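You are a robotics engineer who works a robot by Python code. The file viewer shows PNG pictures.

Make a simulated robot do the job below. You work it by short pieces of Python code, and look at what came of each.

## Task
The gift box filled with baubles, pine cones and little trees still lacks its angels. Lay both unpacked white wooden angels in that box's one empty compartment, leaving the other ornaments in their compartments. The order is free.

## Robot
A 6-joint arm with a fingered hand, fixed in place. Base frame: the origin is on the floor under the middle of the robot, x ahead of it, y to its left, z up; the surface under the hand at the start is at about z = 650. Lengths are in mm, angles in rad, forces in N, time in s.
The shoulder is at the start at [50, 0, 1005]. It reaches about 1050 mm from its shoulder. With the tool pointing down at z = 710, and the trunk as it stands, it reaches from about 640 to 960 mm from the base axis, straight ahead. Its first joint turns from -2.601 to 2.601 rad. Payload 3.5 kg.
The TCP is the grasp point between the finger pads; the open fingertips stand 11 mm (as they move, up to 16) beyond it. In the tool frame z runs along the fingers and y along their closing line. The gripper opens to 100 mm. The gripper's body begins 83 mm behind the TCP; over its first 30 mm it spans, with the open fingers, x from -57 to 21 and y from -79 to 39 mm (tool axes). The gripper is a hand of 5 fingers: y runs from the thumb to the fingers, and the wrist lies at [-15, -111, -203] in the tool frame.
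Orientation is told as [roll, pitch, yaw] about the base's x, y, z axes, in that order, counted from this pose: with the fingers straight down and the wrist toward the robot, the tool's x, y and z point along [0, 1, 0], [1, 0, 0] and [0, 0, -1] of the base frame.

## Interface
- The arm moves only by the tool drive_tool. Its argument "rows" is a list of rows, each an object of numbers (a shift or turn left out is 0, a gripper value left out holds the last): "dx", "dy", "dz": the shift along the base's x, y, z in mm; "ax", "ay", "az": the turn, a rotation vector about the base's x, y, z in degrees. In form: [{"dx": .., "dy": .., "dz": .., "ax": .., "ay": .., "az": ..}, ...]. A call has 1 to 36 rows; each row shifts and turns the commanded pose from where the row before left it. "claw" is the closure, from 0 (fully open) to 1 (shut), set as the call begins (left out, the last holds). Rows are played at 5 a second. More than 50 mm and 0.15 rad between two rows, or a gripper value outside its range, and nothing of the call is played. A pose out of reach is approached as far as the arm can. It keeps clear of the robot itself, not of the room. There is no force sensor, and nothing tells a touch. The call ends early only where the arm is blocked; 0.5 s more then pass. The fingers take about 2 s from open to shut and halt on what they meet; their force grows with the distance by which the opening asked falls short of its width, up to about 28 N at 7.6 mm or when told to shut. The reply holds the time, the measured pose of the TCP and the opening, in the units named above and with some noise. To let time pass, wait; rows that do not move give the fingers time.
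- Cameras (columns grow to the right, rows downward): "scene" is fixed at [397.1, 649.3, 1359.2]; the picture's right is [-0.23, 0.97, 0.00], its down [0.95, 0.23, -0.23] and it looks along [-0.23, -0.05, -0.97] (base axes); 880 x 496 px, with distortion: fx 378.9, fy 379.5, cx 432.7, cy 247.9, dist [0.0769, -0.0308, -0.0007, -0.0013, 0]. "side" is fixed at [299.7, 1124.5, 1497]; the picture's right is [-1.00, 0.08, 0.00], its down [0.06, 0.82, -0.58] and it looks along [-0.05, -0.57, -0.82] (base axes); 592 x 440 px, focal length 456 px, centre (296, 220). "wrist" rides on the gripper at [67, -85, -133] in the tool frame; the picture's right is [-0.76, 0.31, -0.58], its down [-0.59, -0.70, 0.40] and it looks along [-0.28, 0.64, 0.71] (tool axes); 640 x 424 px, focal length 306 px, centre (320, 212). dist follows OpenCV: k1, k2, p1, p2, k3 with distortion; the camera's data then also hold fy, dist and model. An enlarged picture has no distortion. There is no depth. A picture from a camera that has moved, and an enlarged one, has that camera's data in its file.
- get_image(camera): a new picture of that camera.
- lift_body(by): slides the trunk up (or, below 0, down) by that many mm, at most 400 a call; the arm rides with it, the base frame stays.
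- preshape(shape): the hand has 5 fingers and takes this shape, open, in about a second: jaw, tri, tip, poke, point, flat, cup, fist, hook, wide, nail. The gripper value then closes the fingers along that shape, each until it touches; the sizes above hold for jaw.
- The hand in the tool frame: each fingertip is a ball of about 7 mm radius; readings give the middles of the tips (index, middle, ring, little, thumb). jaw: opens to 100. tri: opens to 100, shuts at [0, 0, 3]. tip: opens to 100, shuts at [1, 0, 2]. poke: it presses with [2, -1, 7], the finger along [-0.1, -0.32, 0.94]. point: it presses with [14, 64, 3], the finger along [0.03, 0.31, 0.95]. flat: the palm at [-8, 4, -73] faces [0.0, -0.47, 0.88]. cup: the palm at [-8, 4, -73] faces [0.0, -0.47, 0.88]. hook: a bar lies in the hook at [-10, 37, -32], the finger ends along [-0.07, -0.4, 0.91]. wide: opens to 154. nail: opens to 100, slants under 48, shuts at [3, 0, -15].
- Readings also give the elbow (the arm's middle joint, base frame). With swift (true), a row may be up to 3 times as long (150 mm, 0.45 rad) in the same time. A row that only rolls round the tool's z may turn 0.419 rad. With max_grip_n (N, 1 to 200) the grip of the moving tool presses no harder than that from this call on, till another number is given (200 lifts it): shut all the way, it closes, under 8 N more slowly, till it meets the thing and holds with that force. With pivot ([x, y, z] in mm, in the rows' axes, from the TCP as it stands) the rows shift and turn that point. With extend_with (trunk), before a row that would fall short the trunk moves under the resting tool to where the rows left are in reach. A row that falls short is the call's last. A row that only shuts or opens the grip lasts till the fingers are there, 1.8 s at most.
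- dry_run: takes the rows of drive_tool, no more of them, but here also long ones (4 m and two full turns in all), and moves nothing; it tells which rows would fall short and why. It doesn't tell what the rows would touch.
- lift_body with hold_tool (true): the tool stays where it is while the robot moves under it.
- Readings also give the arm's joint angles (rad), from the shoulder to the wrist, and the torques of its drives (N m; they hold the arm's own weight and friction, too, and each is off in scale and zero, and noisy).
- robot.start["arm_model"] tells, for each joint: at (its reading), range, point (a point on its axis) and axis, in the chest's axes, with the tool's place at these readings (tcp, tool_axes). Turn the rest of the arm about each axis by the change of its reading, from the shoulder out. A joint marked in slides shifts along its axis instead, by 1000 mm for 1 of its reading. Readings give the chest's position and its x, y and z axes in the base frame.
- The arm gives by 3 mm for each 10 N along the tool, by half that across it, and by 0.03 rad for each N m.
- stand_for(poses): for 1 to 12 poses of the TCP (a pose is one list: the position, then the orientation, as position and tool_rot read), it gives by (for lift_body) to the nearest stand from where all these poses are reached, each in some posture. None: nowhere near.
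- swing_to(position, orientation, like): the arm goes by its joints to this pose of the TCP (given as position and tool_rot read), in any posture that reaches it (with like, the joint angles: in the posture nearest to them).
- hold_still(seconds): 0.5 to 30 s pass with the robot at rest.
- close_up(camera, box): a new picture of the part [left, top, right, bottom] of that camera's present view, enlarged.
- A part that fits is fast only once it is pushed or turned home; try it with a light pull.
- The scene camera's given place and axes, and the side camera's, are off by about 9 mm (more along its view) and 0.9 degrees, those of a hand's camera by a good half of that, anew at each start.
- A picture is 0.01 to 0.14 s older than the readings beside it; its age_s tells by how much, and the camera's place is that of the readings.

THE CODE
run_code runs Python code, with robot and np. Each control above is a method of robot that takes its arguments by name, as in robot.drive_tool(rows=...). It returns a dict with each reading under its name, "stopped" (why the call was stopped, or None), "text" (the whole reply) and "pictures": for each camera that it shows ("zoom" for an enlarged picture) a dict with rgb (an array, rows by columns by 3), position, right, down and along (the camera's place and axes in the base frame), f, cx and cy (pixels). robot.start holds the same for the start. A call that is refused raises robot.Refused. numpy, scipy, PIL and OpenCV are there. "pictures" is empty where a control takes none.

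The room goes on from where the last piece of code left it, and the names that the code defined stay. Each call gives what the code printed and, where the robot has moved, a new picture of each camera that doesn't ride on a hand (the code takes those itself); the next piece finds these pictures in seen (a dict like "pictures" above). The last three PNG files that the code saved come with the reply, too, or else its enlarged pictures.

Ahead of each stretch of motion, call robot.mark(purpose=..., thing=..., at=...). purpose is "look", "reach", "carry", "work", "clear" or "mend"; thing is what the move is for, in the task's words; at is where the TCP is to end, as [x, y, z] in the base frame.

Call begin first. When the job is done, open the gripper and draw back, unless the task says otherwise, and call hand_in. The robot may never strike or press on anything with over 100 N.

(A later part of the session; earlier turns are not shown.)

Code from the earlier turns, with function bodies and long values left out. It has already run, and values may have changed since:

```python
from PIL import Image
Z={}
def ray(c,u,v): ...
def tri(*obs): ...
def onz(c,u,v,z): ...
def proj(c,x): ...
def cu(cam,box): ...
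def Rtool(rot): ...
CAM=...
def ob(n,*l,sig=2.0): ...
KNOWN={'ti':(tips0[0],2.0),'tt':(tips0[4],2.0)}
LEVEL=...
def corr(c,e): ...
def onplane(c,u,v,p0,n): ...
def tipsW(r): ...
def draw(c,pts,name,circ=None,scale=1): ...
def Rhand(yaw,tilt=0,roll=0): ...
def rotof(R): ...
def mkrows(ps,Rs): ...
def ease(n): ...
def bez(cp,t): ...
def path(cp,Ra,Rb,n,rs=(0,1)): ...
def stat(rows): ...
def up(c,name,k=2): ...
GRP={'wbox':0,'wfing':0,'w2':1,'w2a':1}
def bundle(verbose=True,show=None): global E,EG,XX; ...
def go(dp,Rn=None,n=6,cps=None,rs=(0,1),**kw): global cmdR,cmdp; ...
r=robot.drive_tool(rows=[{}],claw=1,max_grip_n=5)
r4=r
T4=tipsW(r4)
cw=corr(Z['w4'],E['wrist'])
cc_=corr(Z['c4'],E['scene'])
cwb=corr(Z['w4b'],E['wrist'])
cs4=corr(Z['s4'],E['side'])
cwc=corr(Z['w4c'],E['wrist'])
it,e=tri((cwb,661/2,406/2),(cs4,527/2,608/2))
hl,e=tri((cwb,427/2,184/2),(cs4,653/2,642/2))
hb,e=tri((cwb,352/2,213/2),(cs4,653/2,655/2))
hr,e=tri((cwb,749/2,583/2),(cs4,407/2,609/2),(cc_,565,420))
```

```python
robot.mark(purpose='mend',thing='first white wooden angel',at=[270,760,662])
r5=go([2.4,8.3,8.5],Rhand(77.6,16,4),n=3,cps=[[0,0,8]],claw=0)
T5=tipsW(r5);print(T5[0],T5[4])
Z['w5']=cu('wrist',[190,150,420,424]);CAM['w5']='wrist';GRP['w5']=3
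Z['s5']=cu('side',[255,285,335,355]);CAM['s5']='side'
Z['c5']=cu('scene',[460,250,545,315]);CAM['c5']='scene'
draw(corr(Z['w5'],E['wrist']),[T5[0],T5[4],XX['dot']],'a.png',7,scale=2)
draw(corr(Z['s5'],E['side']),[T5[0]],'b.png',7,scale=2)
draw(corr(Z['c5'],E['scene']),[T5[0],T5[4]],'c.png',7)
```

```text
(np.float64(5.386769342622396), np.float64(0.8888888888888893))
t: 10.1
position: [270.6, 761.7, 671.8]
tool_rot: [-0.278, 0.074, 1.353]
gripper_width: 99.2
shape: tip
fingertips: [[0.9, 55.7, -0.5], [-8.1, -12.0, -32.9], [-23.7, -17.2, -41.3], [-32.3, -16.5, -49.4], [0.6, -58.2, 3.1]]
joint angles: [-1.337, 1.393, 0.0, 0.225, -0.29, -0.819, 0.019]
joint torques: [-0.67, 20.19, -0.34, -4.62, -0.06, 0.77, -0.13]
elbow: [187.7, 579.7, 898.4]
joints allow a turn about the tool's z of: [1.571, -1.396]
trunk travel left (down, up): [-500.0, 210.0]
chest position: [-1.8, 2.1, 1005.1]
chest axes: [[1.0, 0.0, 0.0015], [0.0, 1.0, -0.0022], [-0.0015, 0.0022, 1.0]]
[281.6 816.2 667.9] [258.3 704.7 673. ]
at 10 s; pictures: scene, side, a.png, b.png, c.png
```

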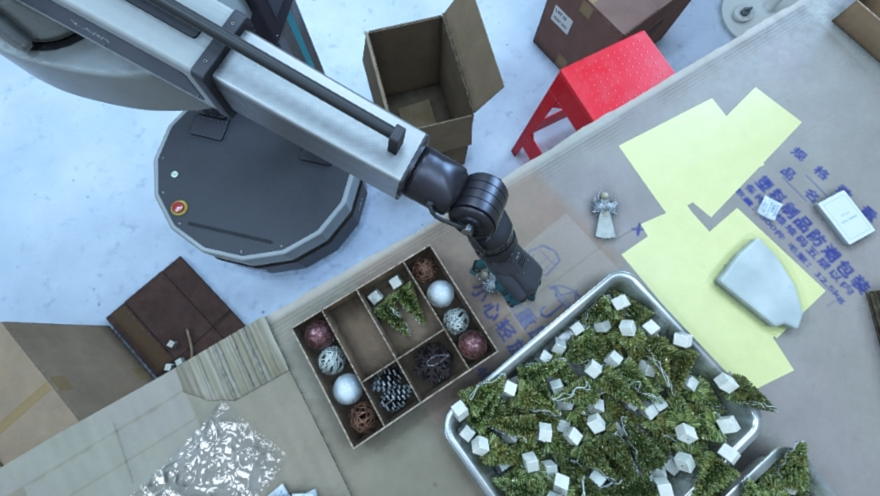

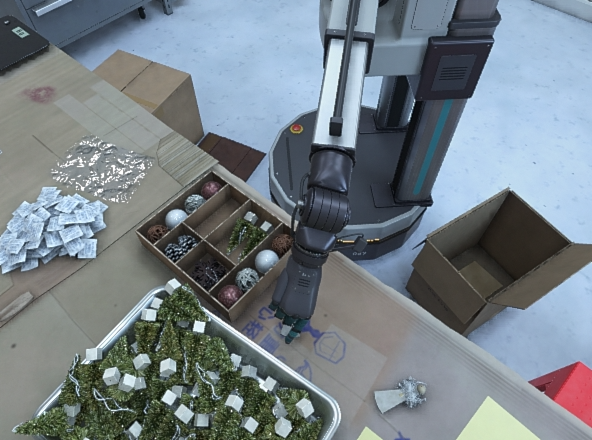

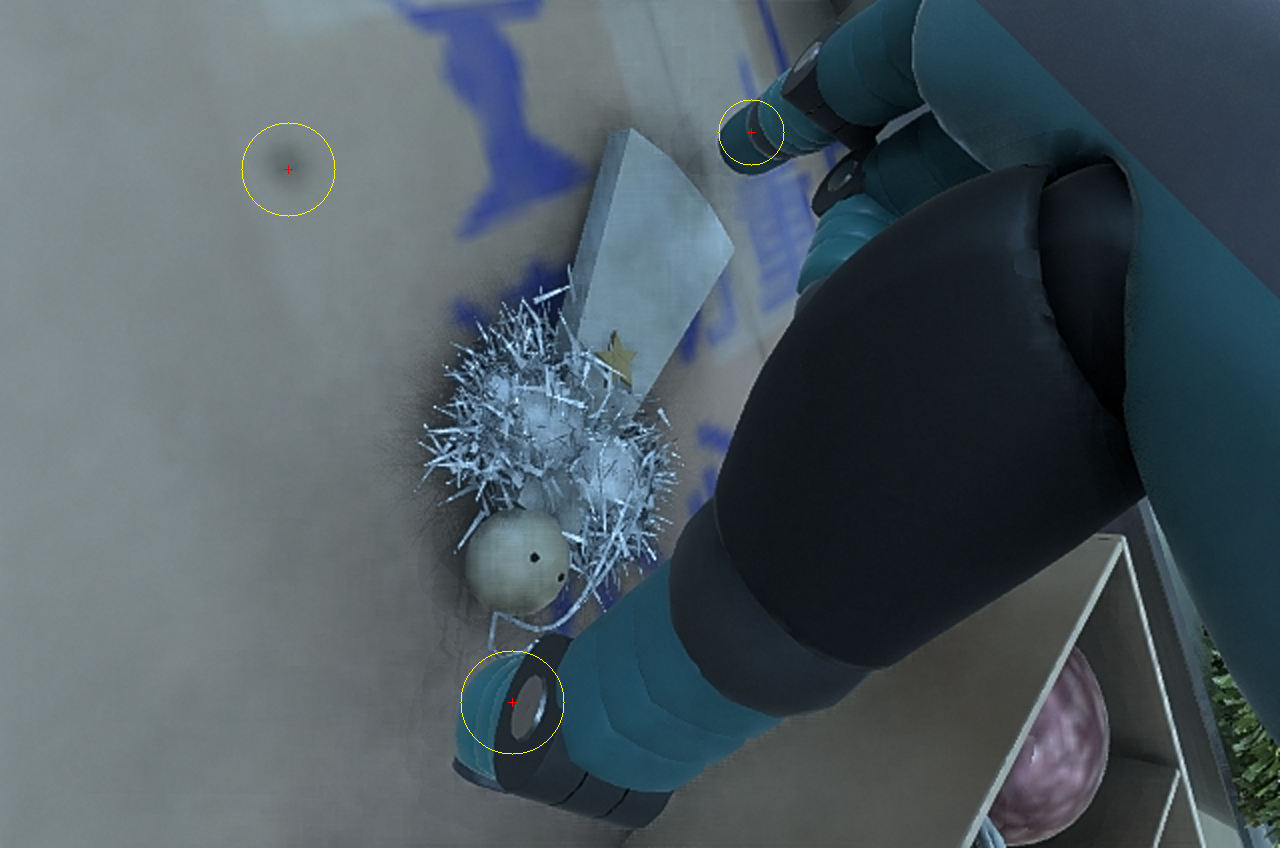

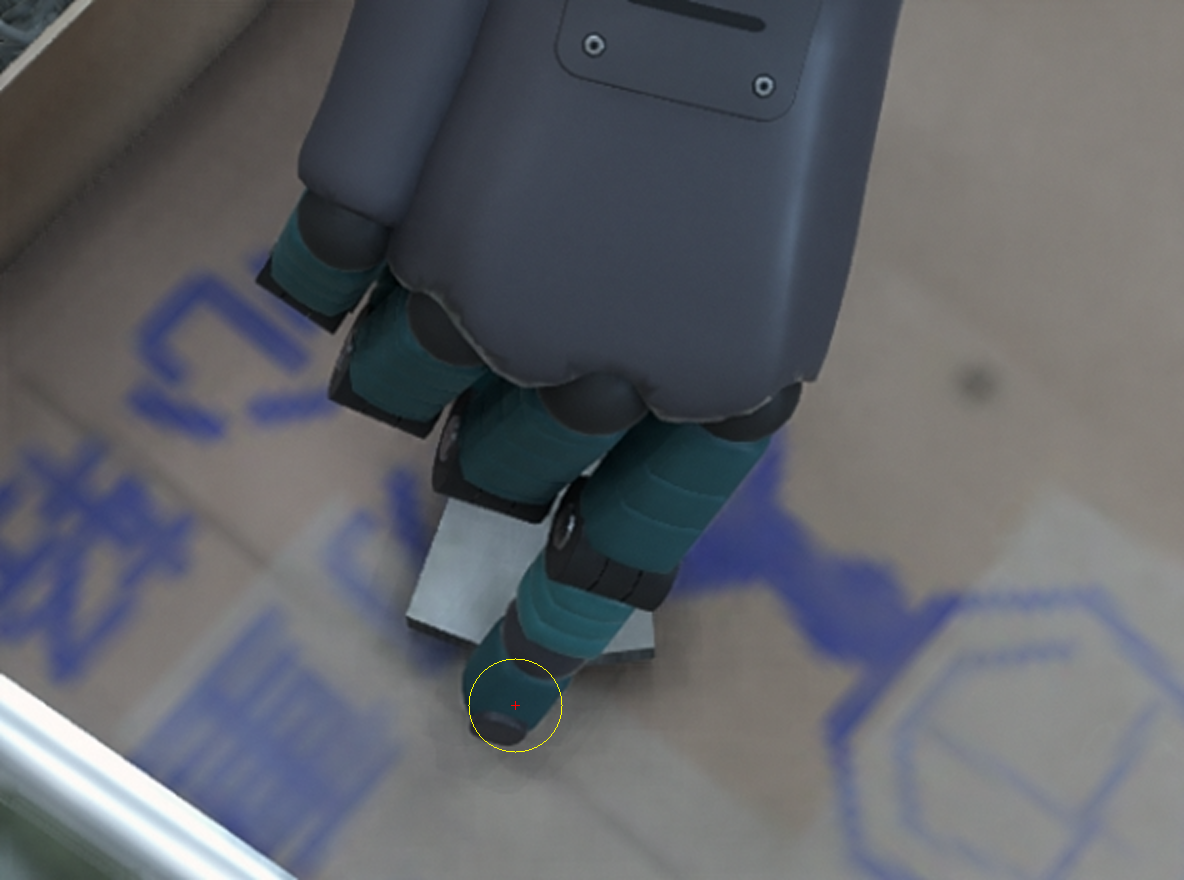

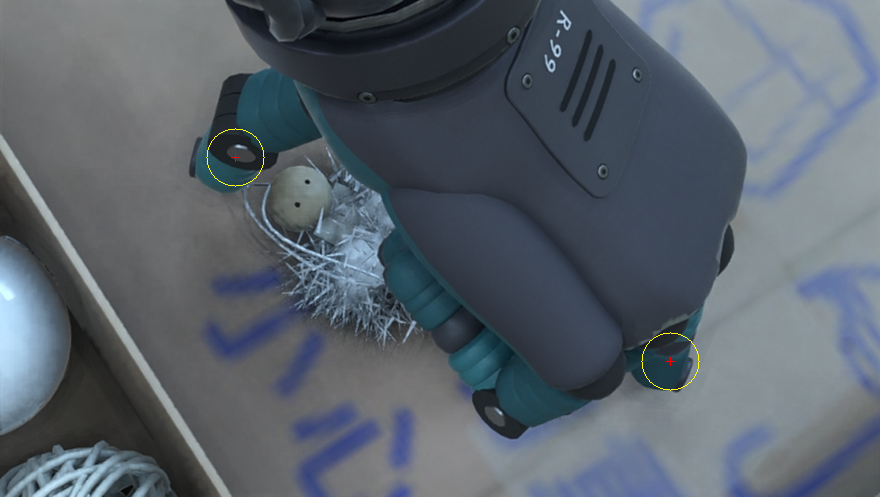

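```python
ob('b1L',('w5',632/2,128/2),('s5',654/2,647/2));ob('b1R',('w5',735/2,247/2),('s5',407/2,617/2))
ob('b1head',('w5',518/2,562/2),('c5',301,198));ob('dot',('w5',287/2,168/2),sig=3)
pt5=np.array(r5['position']);Rt5=Rtool(r5['tool_rot'])
KNOWN['ti5']=(pt5+Rt5@np.array([0.5,55,0.1]),1.0)
ob('ti5',('w5',748/2,147/2),sig=1.5);ob('ti5',('s5',508/2,697/2),('c5',664,361),sig=3)
LEVEL[1]+=['b1L','b1R'];LEVEL[3]+=['b1head']
bundle(show='bdt')
print(KNOWN['ti5'])
```

```text
cost 17.914581597609516
scene [ 4.7 -1.7 -4.4] [-0.08, 0.24, 0.27]
side [ 4.9 -1.1  8.6] [-0.08, 0.03, -0.42]
wrist [2.8 5.2 3.1] [-0.19, -0.05, -0.28]
b1L [259.8 805.3 657.6] [0.7 0.8 0.9] [('w5', [-0.0, 1.0]), ('s5', [0.0, 1.0])]
b1R [296.5 798.  657.5] [0.8 0.8 0.9] [('w5', [0.0, 1.0]), ('s5', [1.0, 1.0])]
b1head [261.9 723.4 661.3] [0.6 0.6 1. ] [('w5', [1.0, 0.0]), ('c5', [-0.0, -0.0])]
dot [205.9 763.7 651.3] [0.6 0.6 1.2] [('a1', [0.0, 0.0]), ('sa1', [0.0, -0.0]), ('w2a', [-1.0, -1.0]), ('w3', [1.0, 1.0]), ('w5', [-0.0, 1.0])]
ti [597.1 513.7 903.8] [1.5 1.8 1.7] [('shand', [1.0, 1.0])]
ti1 [596.9 508.8 903.9] [0.5 0.4 0.5] [('wi', [0.0, 5.0])]
ti2 [282.5 806.2 726.9] [0.7 0.7 0.9] [('s2h', [1.0, 0.0]), ('c2h', [-0.0, -1.0])]
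ti3 [279.6 805.7 661.2] [0.6 0.6 0.7] [('w3', [-1.0, -1.0]), ('s3', [-2.0, -2.0]), ('c3', [0.0, 0.0])]
ti5 [282.3 814.6 667.4] [0.6 0.6 0.7] [('w5', [-0.0, -2.0]), ('s5', [0.0, -1.0]), ('c5', [-2.0, 2.0])]
tt [484.1 508.5 901.1] [1.5 1.8 1.7] [('shand', [2.0, -0.0])]
tt1 [483.7 508.5 900.6] [0.6 0.6 0.7] [('wt', [9.0, 8.0])]
tt2 [259.4 695.2 730.6] [0.8 0.8 1. ] [('c2h', [3.0, -3.0])]
tt3 [255.7 695.1 662.1] [0.7 0.7 1. ] [('c3', [-0.0, 0.0])]
(array([282. , 815.3, 667.5]), 1.0)
at 10 s; pictures: none, as the robot has not moved
```

```python
r6=go([-0.8,0.4,-10.2],n=3,claw=0.045,max_grip_n=3)
T6=tipsW(r6);print(T6[0],T6[4])
Z['w6']=cu('wrist',[190,150,420,424]);CAM['w6']='wrist'
Z['w6b']=cu('wrist',[285,165,385,250]);CAM['w6b']='wrist'
Z['s6']=cu('side',[255,285,335,355]);CAM['s6']='side'
draw(corr(Z['w6'],E['wrist']),[XX[k] for k in ['b1L','b1R','b1head','dot']],'a.png',scale=2)
draw(corr(Z['w6b'],E['wrist']),[T6[0]],'b.png',7,scale=2)
draw(corr(Z['s6'],E['side']),[T6[0]],'c.png',7,scale=2)
```

```text
(np.float64(4.550729150638374), np.float64(0.0))
t: 11.3
position: [268.9, 762.5, 661.0]
tool_rot: [-0.277, 0.074, 1.353]
gripper_width: 96.8
shape: tip
fingertips: [[1.2, 54.2, 0.1], [-9.4, -11.8, -31.9], [-23.7, -17.2, -41.3], [-32.7, -15.2, -49.0], [0.7, -54.5, 2.1]]
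joint angles: [-1.339, 1.377, 0.0, 0.227, -0.293, -0.803, 0.028]
joint torques: [-0.7, 19.51, -0.19, -5.1, -0.18, 0.69, -0.04]
elbow: [187.2, 580.8, 888.3]
joints allow a turn about the tool's z of: [1.571, -1.396]
trunk travel left (down, up): [-500.0, 210.0]
chest position: [-1.8, 2.0, 1005.1]
chest axes: [[1.0, 0.0, 0.0015], [0.0, 1.0, -0.0022], [-0.0015, 0.0022, 1.0]]
[279.5 815.5 656.6] [257.  709.3 662.8]
at 11 s; pictures: scene, side, a.png, b.png, c.png
```

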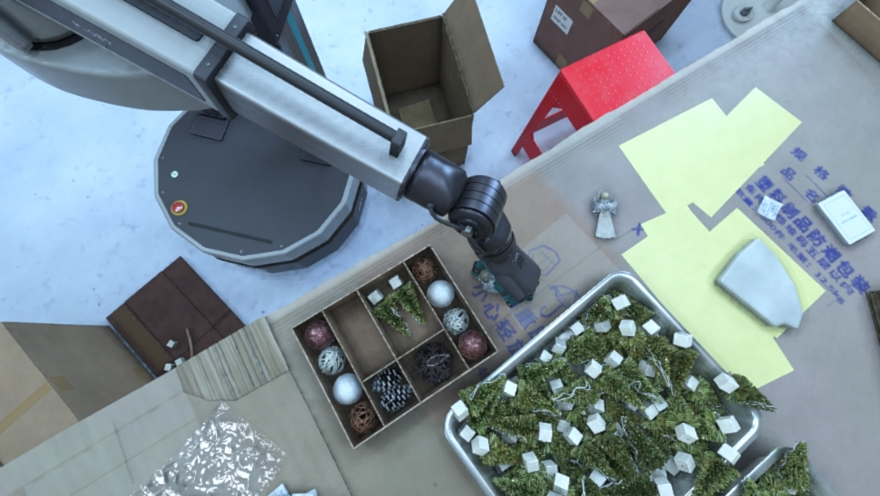

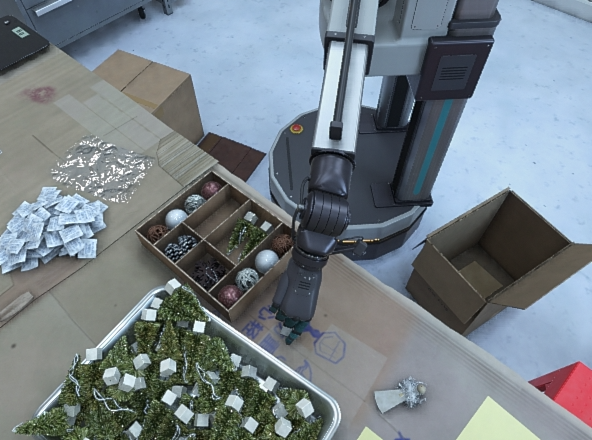

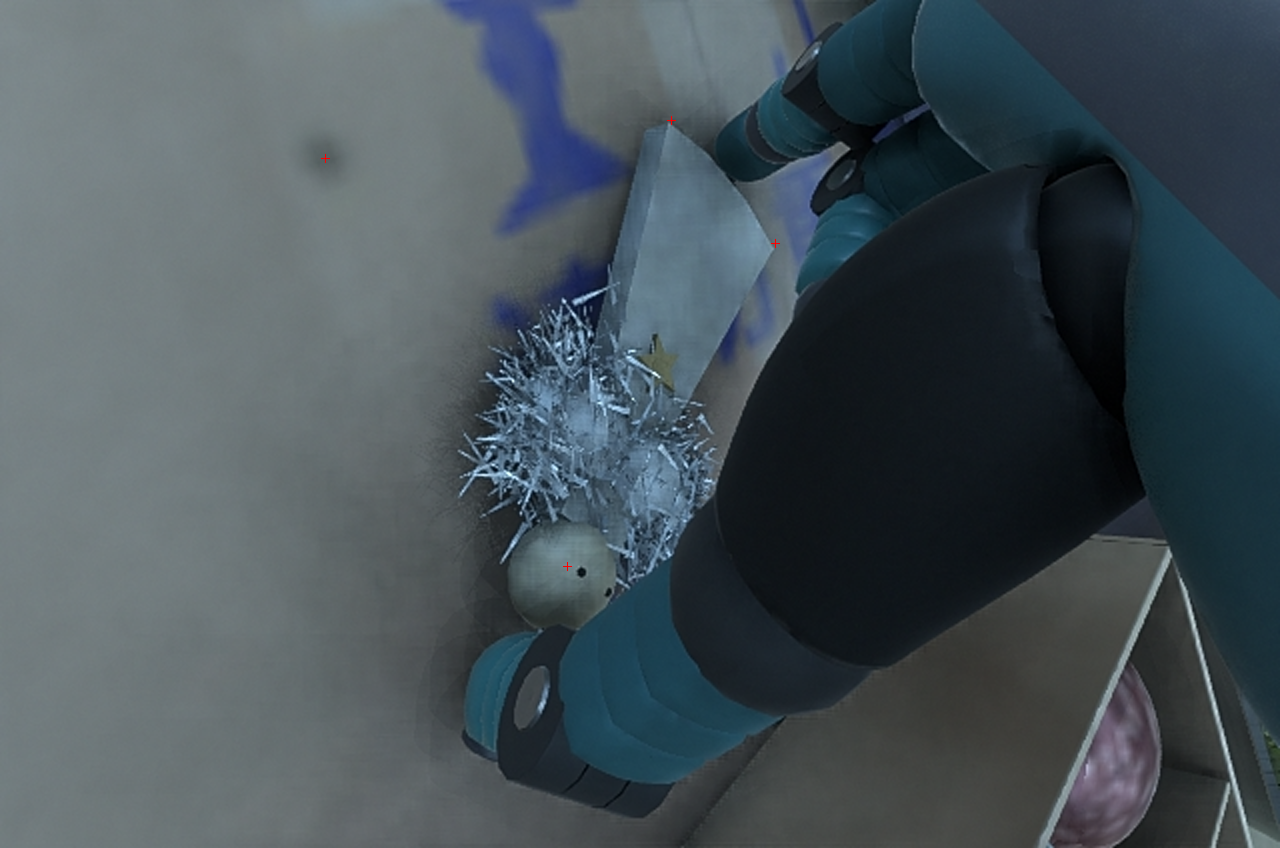

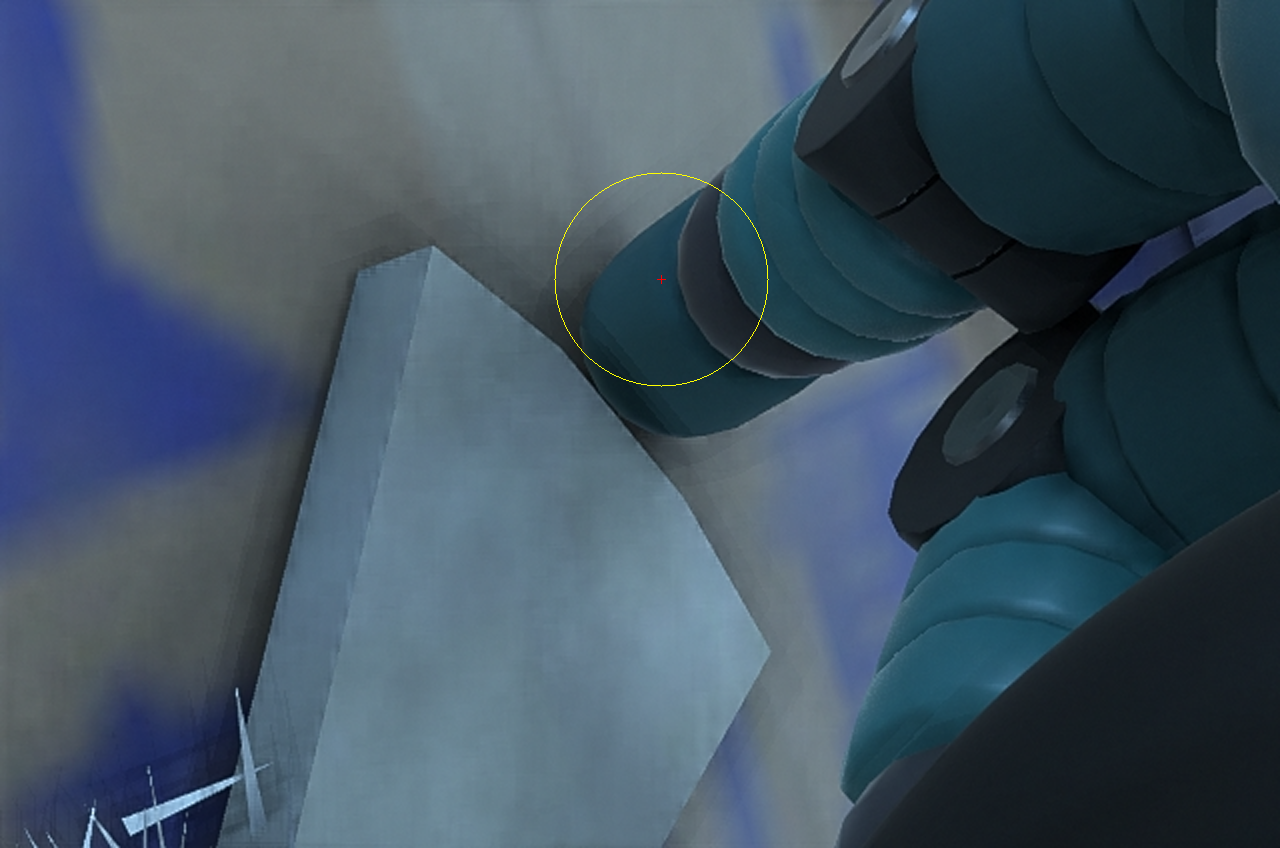

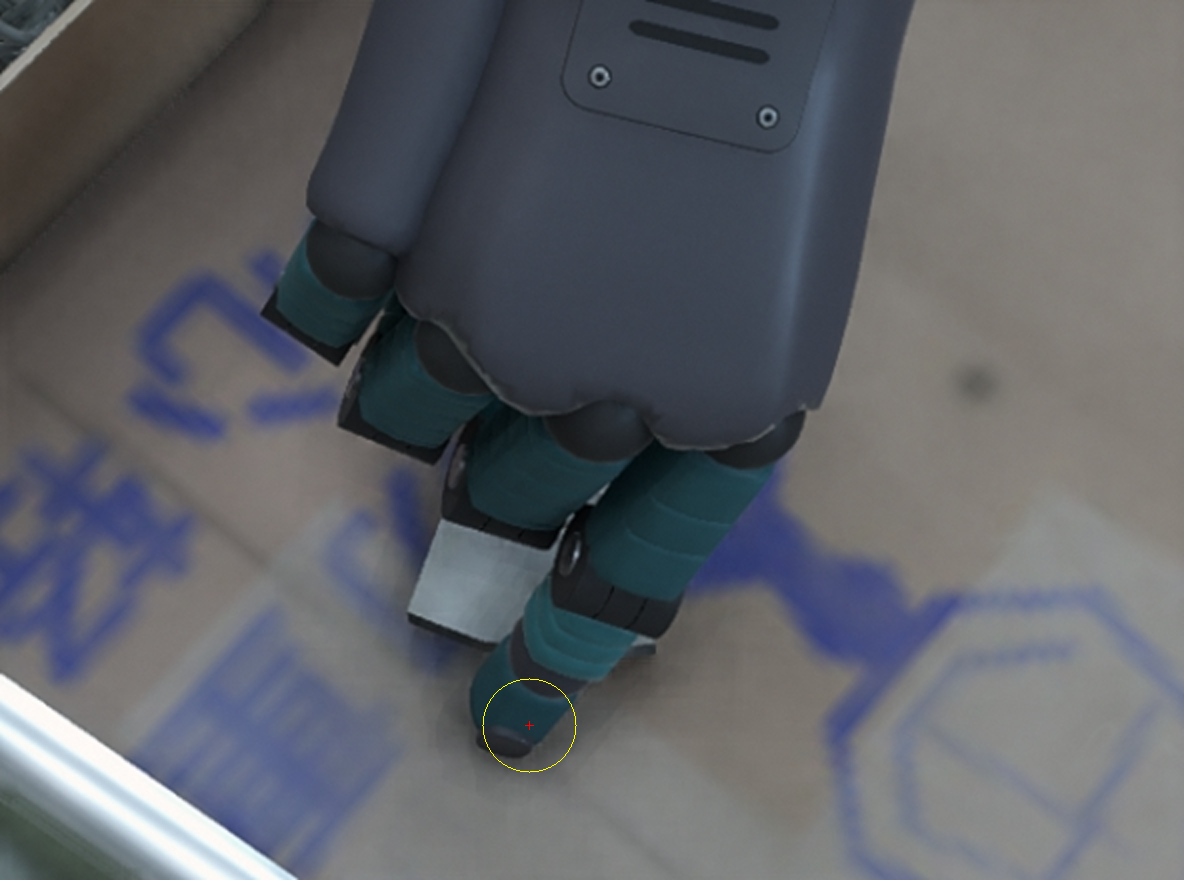

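```python
r=go([0,0,-1.5],n=1)
r7=robot.drive_tool(rows=[{}],claw=0.14,max_grip_n=3);print(r7['text'])
T7=tipsW(r7);print(T7[0],T7[4])
Z['w7']=cu('wrist',[190,150,420,424]);CAM['w7']='wrist'
Z['w7b']=cu('wrist',[285,165,385,250]);CAM['w7b']='wrist'
Z['c7']=cu('scene',[460,250,545,315]);CAM['c7']='scene'
draw(corr(Z['w7'],E['wrist']),[XX[k] for k in ['b1L','b1R','b1head','dot']],'a.png',scale=2)
draw(corr(Z['w7b'],E['wrist']),[T7[0]],'b.png',7,scale=2)
draw(corr(Z['c7'],E['scene']),[T7[0],T7[4]],'c.png',7)
```

```text
(np.float64(1.5), np.float64(0.0))
t: 11.8
position: [270.3, 762.1, 659.8]
tool_rot: [-0.276, 0.071, 1.354]
gripper_width: 95.0
shape: tip
fingertips: [[1.2, 54.2, 0.1], [-9.4, -11.8, -31.9], [-23.7, -17.2, -41.3], [-32.7, -15.2, -49.0], [0.7, -54.5, 2.1]]
joint angles: [-1.339, 1.375, 0.0, 0.227, -0.295, -0.801, 0.028]
joint torques: [-0.84, 18.31, -0.72, -4.97, -0.08, 0.75, -0.1]
elbow: [186.8, 580.9, 888.1]
joints allow a turn about the tool's z of: [1.571, -1.396]
trunk travel left (down, up): [-500.0, 210.0]
chest position: [-1.8, 2.0, 1005.1]
chest axes: [[1.0, 0.0, 0.0015], [0.0, 1.0, -0.0021], [-0.0015, 0.0021, 1.0]]
t: 12.9
position: [270.2, 762.3, 660.2]
tool_rot: [-0.276, 0.069, 1.354]
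gripper_width: 96.3
shape: tip
fingertips: [[0.3, 52.1, -0.1], [-9.5, -13.9, -39.7], [-23.2, -18.4, -46.9], [-31.8, -17.4, -55.9], [-0.1, -51.4, 4.1]]
joint angles: [-1.339, 1.375, 0.0, 0.227, -0.295, -0.799, 0.028]
joint torques: [-0.37, 17.55, -0.18, -5.79, 0.0, 0.28, -0.22]
elbow: [186.8, 580.9, 888.1]
joints allow a turn about the tool's z of: [1.571, -1.396]
trunk travel left (down, up): [-500.0, 210.0]
chest position: [-1.9, 1.9, 1005.1]
chest axes: [[1.0, 0.0, 0.0016], [0.0, 1.0, -0.0021], [-0.0016, 0.0021, 1.0]]
[281.1 813.1 656.6] [260.3 711.7 659.8]
at 13 s; pictures: scene, side, a.png, b.png, c.png
```

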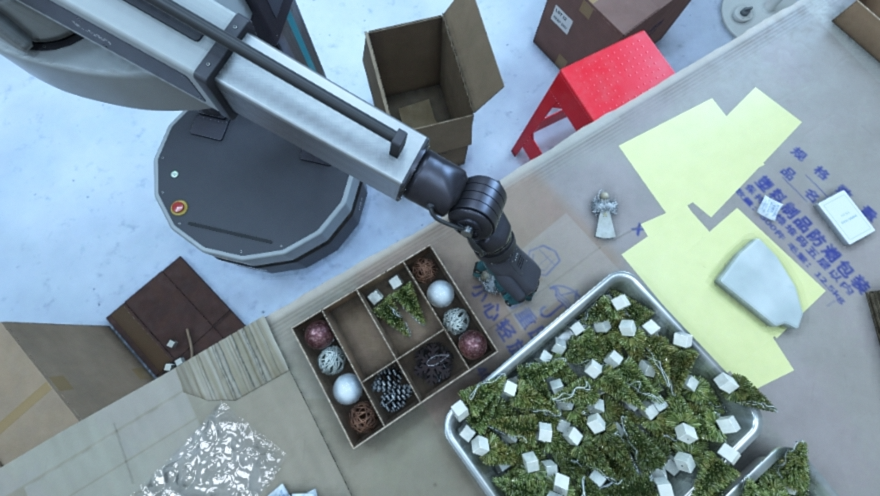

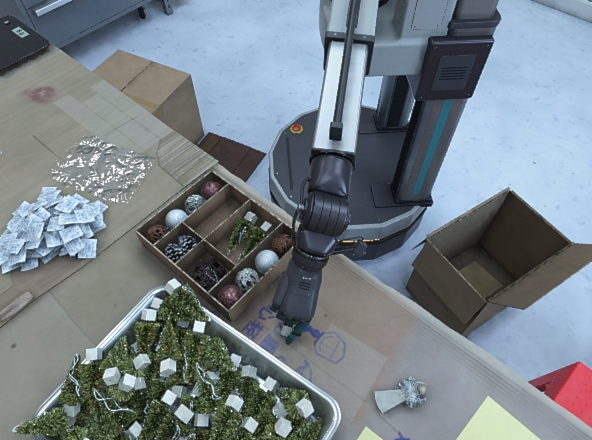

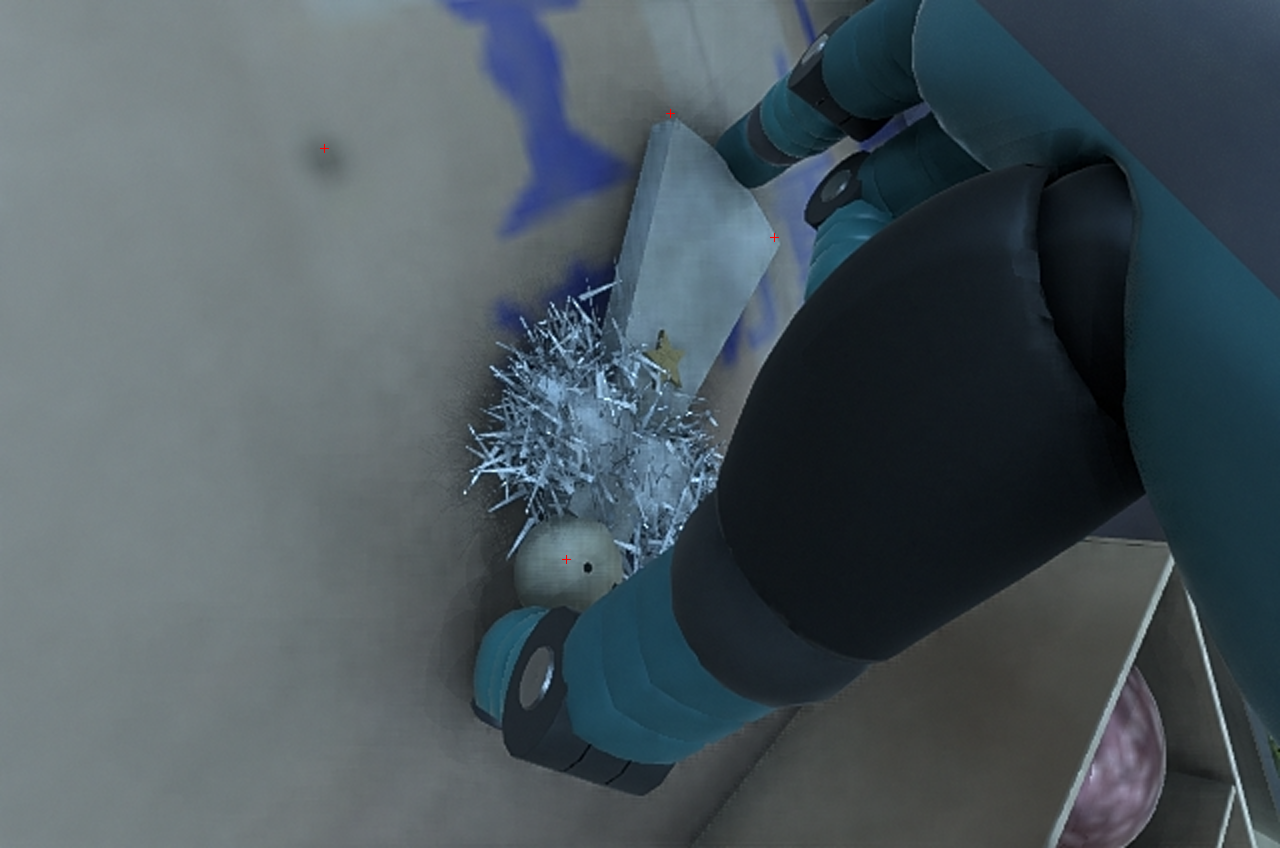

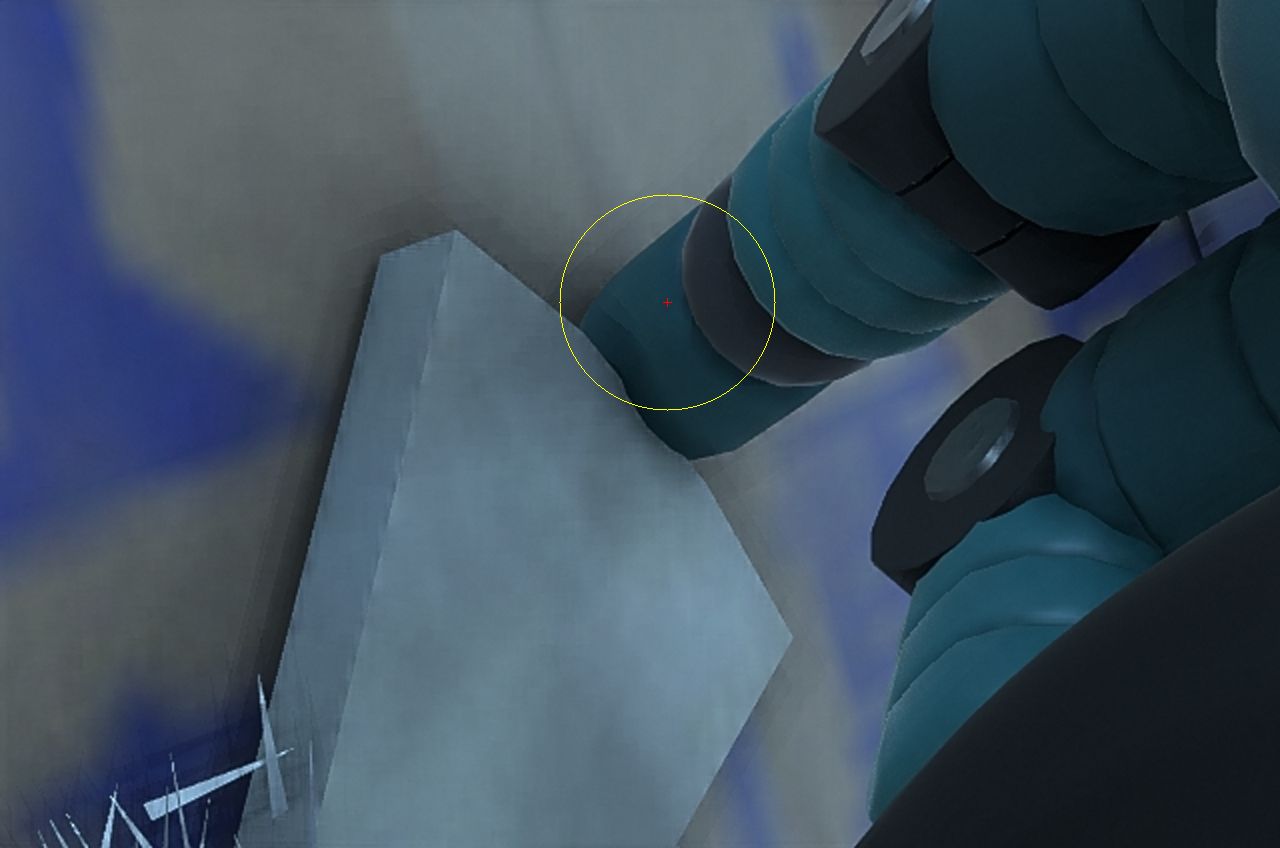

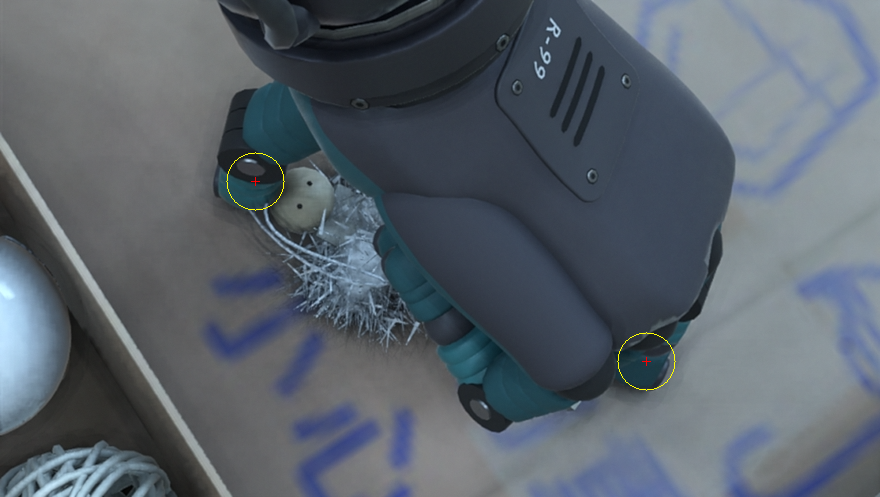

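```python
robot.mark(purpose='carry',thing='first white wooden angel',at=[418,536,664])
r8=go([0,0,32],n=5)
T8=tipsW(r8);print(T8[0],T8[4])
Z['w8']=cu('wrist',[190,150,420,424]);CAM['w8']='wrist'
Z['s8']=cu('side',[255,275,335,345]);CAM['s8']='side'
Z['c8']=cu('scene',[460,250,545,315]);CAM['c8']='scene'
draw(corr(Z['w8'],E['wrist']),[],'a.png',scale=2)
draw(corr(Z['s8'],E['side']),[],'b.png',7,scale=2)
draw(corr(Z['c8'],E['scene']),[],'c.png',7)
```

```text
(np.float64(8.70399999999995), np.float64(0.0))
t: 14.4
position: [268.7, 761.0, 690.8]
tool_rot: [-0.277, 0.072, 1.351]
gripper_width: 88.3
shape: tip
fingertips: [[0.8, 51.8, 0.6], [-8.4, -11.9, -33.3], [-24.3, -16.4, -40.9], [-32.6, -15.4, -49.7], [-0.1, -51.2, 2.1]]
joint angles: [-1.339, 1.419, 0.0, 0.22, -0.283, -0.845, 0.012]
joint torques: [-0.57, 19.4, -0.55, -3.88, -0.04, 0.77, -0.05]
elbow: [186.7, 578.8, 914.9]
joints allow a turn about the tool's z of: [1.571, -1.396]
trunk travel left (down, up): [-500.0, 210.0]
chest position: [-1.8, 2.0, 1005.1]
chest axes: [[1.0, 0.0, 0.0015], [0.0, 1.0, -0.0022], [-0.0015, 0.0022, 1.0]]
[279.4 811.5 686.3] [258.2 710.9 692.5]
at 14 s; pictures: scene, side, a.png, b.png, c.png
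```

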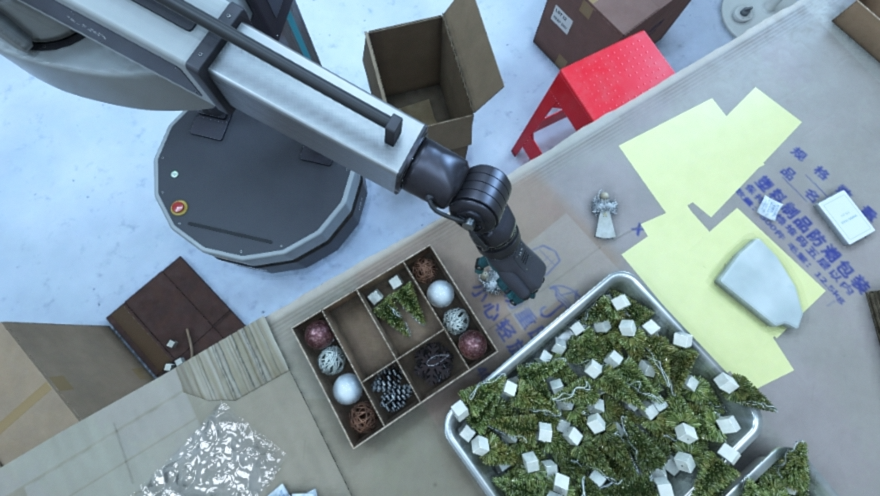

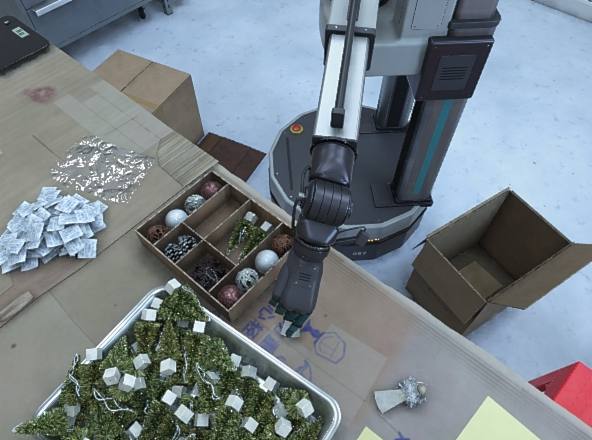

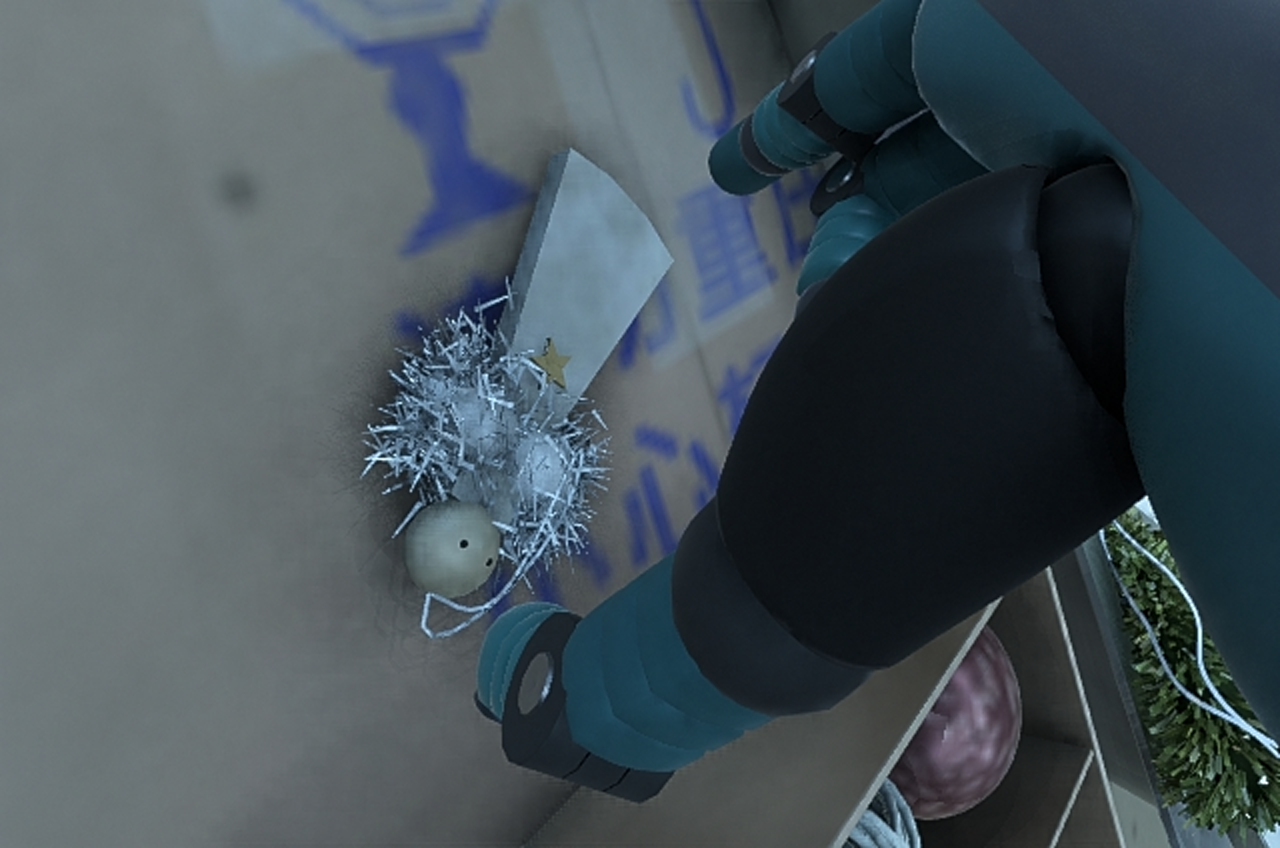

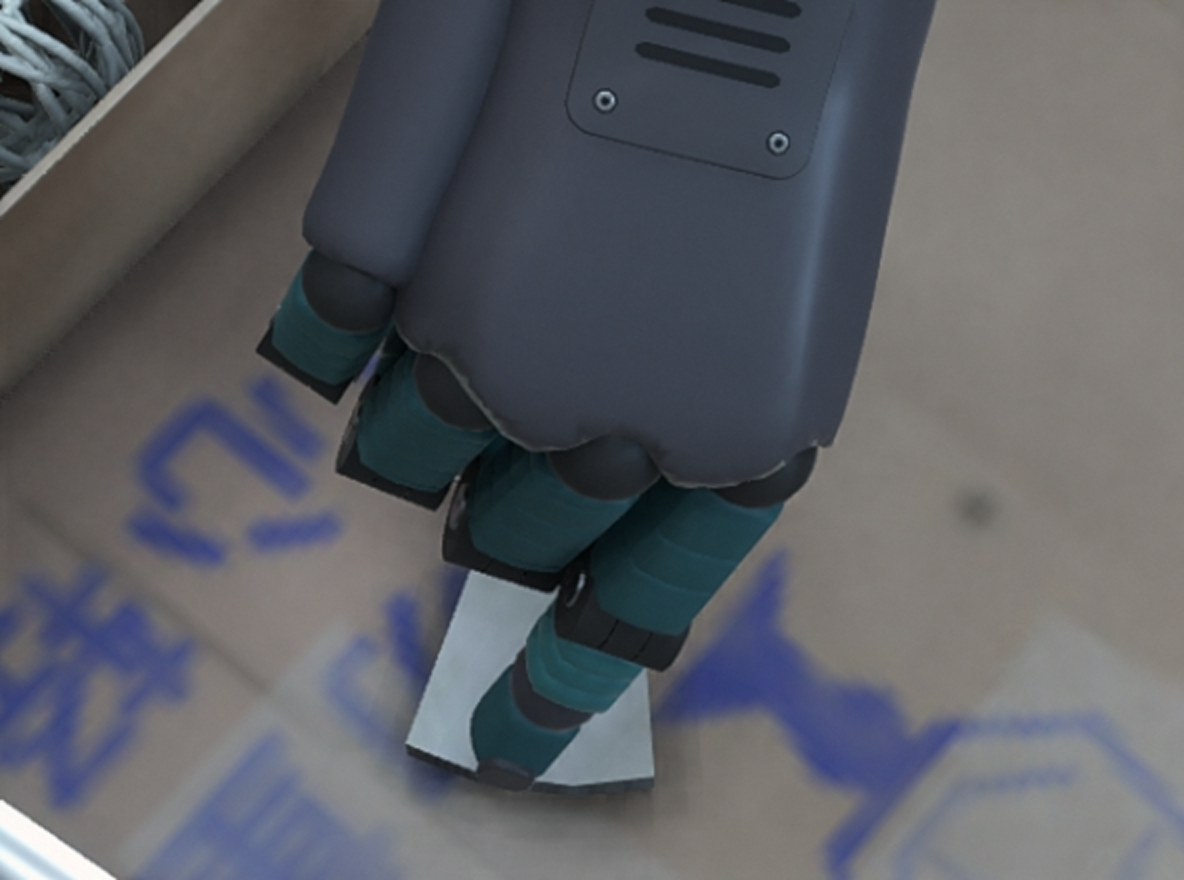

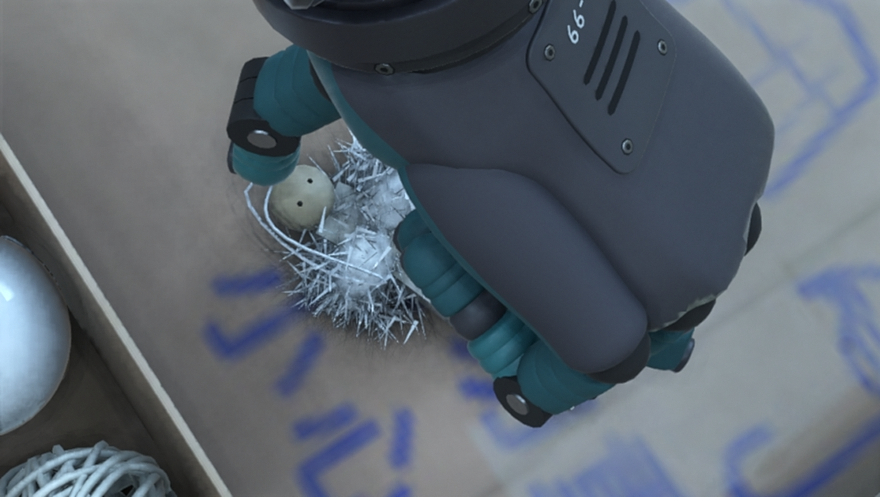

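```python
robot.mark(purpose='mend',thing='first white wooden angel',at=[270,762,660])
r=go([0,0,-31.7],n=5,claw=0.02)
r9=robot.drive_tool(rows=[{}],claw=1,max_grip_n=4);print(r9['text'])
T9=tipsW(r9);print(T9[0],T9[4])
Z['w9']=cu('wrist',[190,150,420,424]);CAM['w9']='wrist'
Z['w9b']=cu('wrist',[285,165,385,250]);CAM['w9b']='wrist'
Z['c9']=cu('scene',[460,250,545,315]);CAM['c9']='scene'
draw(corr(Z['w9'],E['wrist']),[XX[k] for k in ['b1L','b1R','b1head','dot']],'a.png',scale=2)
draw(corr(Z['w9b'],E['wrist']),[],'b.png',7,scale=2)
draw(corr(Z['c9'],E['scene']),[],'c.png',7)
```

```text
(np.float64(8.62239999999997), np.float64(0.0))
t: 15.7
position: [270.4, 761.4, 659.6]
tool_rot: [-0.277, 0.072, 1.351]
gripper_width: 98.8
shape: tip
fingertips: [[0.3, 53.9, 0.4], [-8.4, -11.9, -33.3], [-23.1, -17.0, -39.5], [-32.1, -16.2, -49.3], [-0.9, -56.7, 2.5]]
joint angles: [-1.337, 1.377, 0.0, 0.227, -0.295, -0.803, 0.028]
joint torques: [-0.83, 19.84, 0.15, -4.98, -0.06, 0.77, -0.03]
elbow: [184.6, 578.0, 889.7]
joints allow a turn about the tool's z of: [1.571, -1.396]
trunk travel left (down, up): [-500.0, 210.0]
chest position: [-1.8, 2.0, 1005.1]
chest axes: [[1.0, 0.0, 0.0015], [0.0, 1.0, -0.0022], [-0.0015, 0.0022, 1.0]]
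t: 16.8
position: [271.0, 761.6, 659.9]
tool_rot: [-0.275, 0.072, 1.352]
gripper_width: 88.7
shape: tip
fingertips: [[0.9, 51.7, 1.6], [-9.4, -13.6, -36.0], [-24.4, -18.6, -42.6], [-33.2, -16.8, -52.0], [-0.3, -49.9, 2.6]]
joint angles: [-1.339, 1.377, 0.0, 0.227, -0.295, -0.803, 0.028]
joint torques: [-0.9, 18.44, 0.2, -4.96, 0.0, 0.45, -0.02]
elbow: [184.6, 578.0, 889.7]
joints allow a turn about the tool's z of: [1.571, -1.396]
trunk travel left (down, up): [-500.0, 210.0]
chest position: [-1.8, 2.0, 1005.1]
chest axes: [[1.0, 0.0, 0.0015], [0.0, 1.0, -0.0022], [-0.0015, 0.0022, 1.0]]
[281.7 811.9 654.4] [261.1 712.6 661.1]
at 17 s; pictures: scene, side, a.png, b.png, c.png
```

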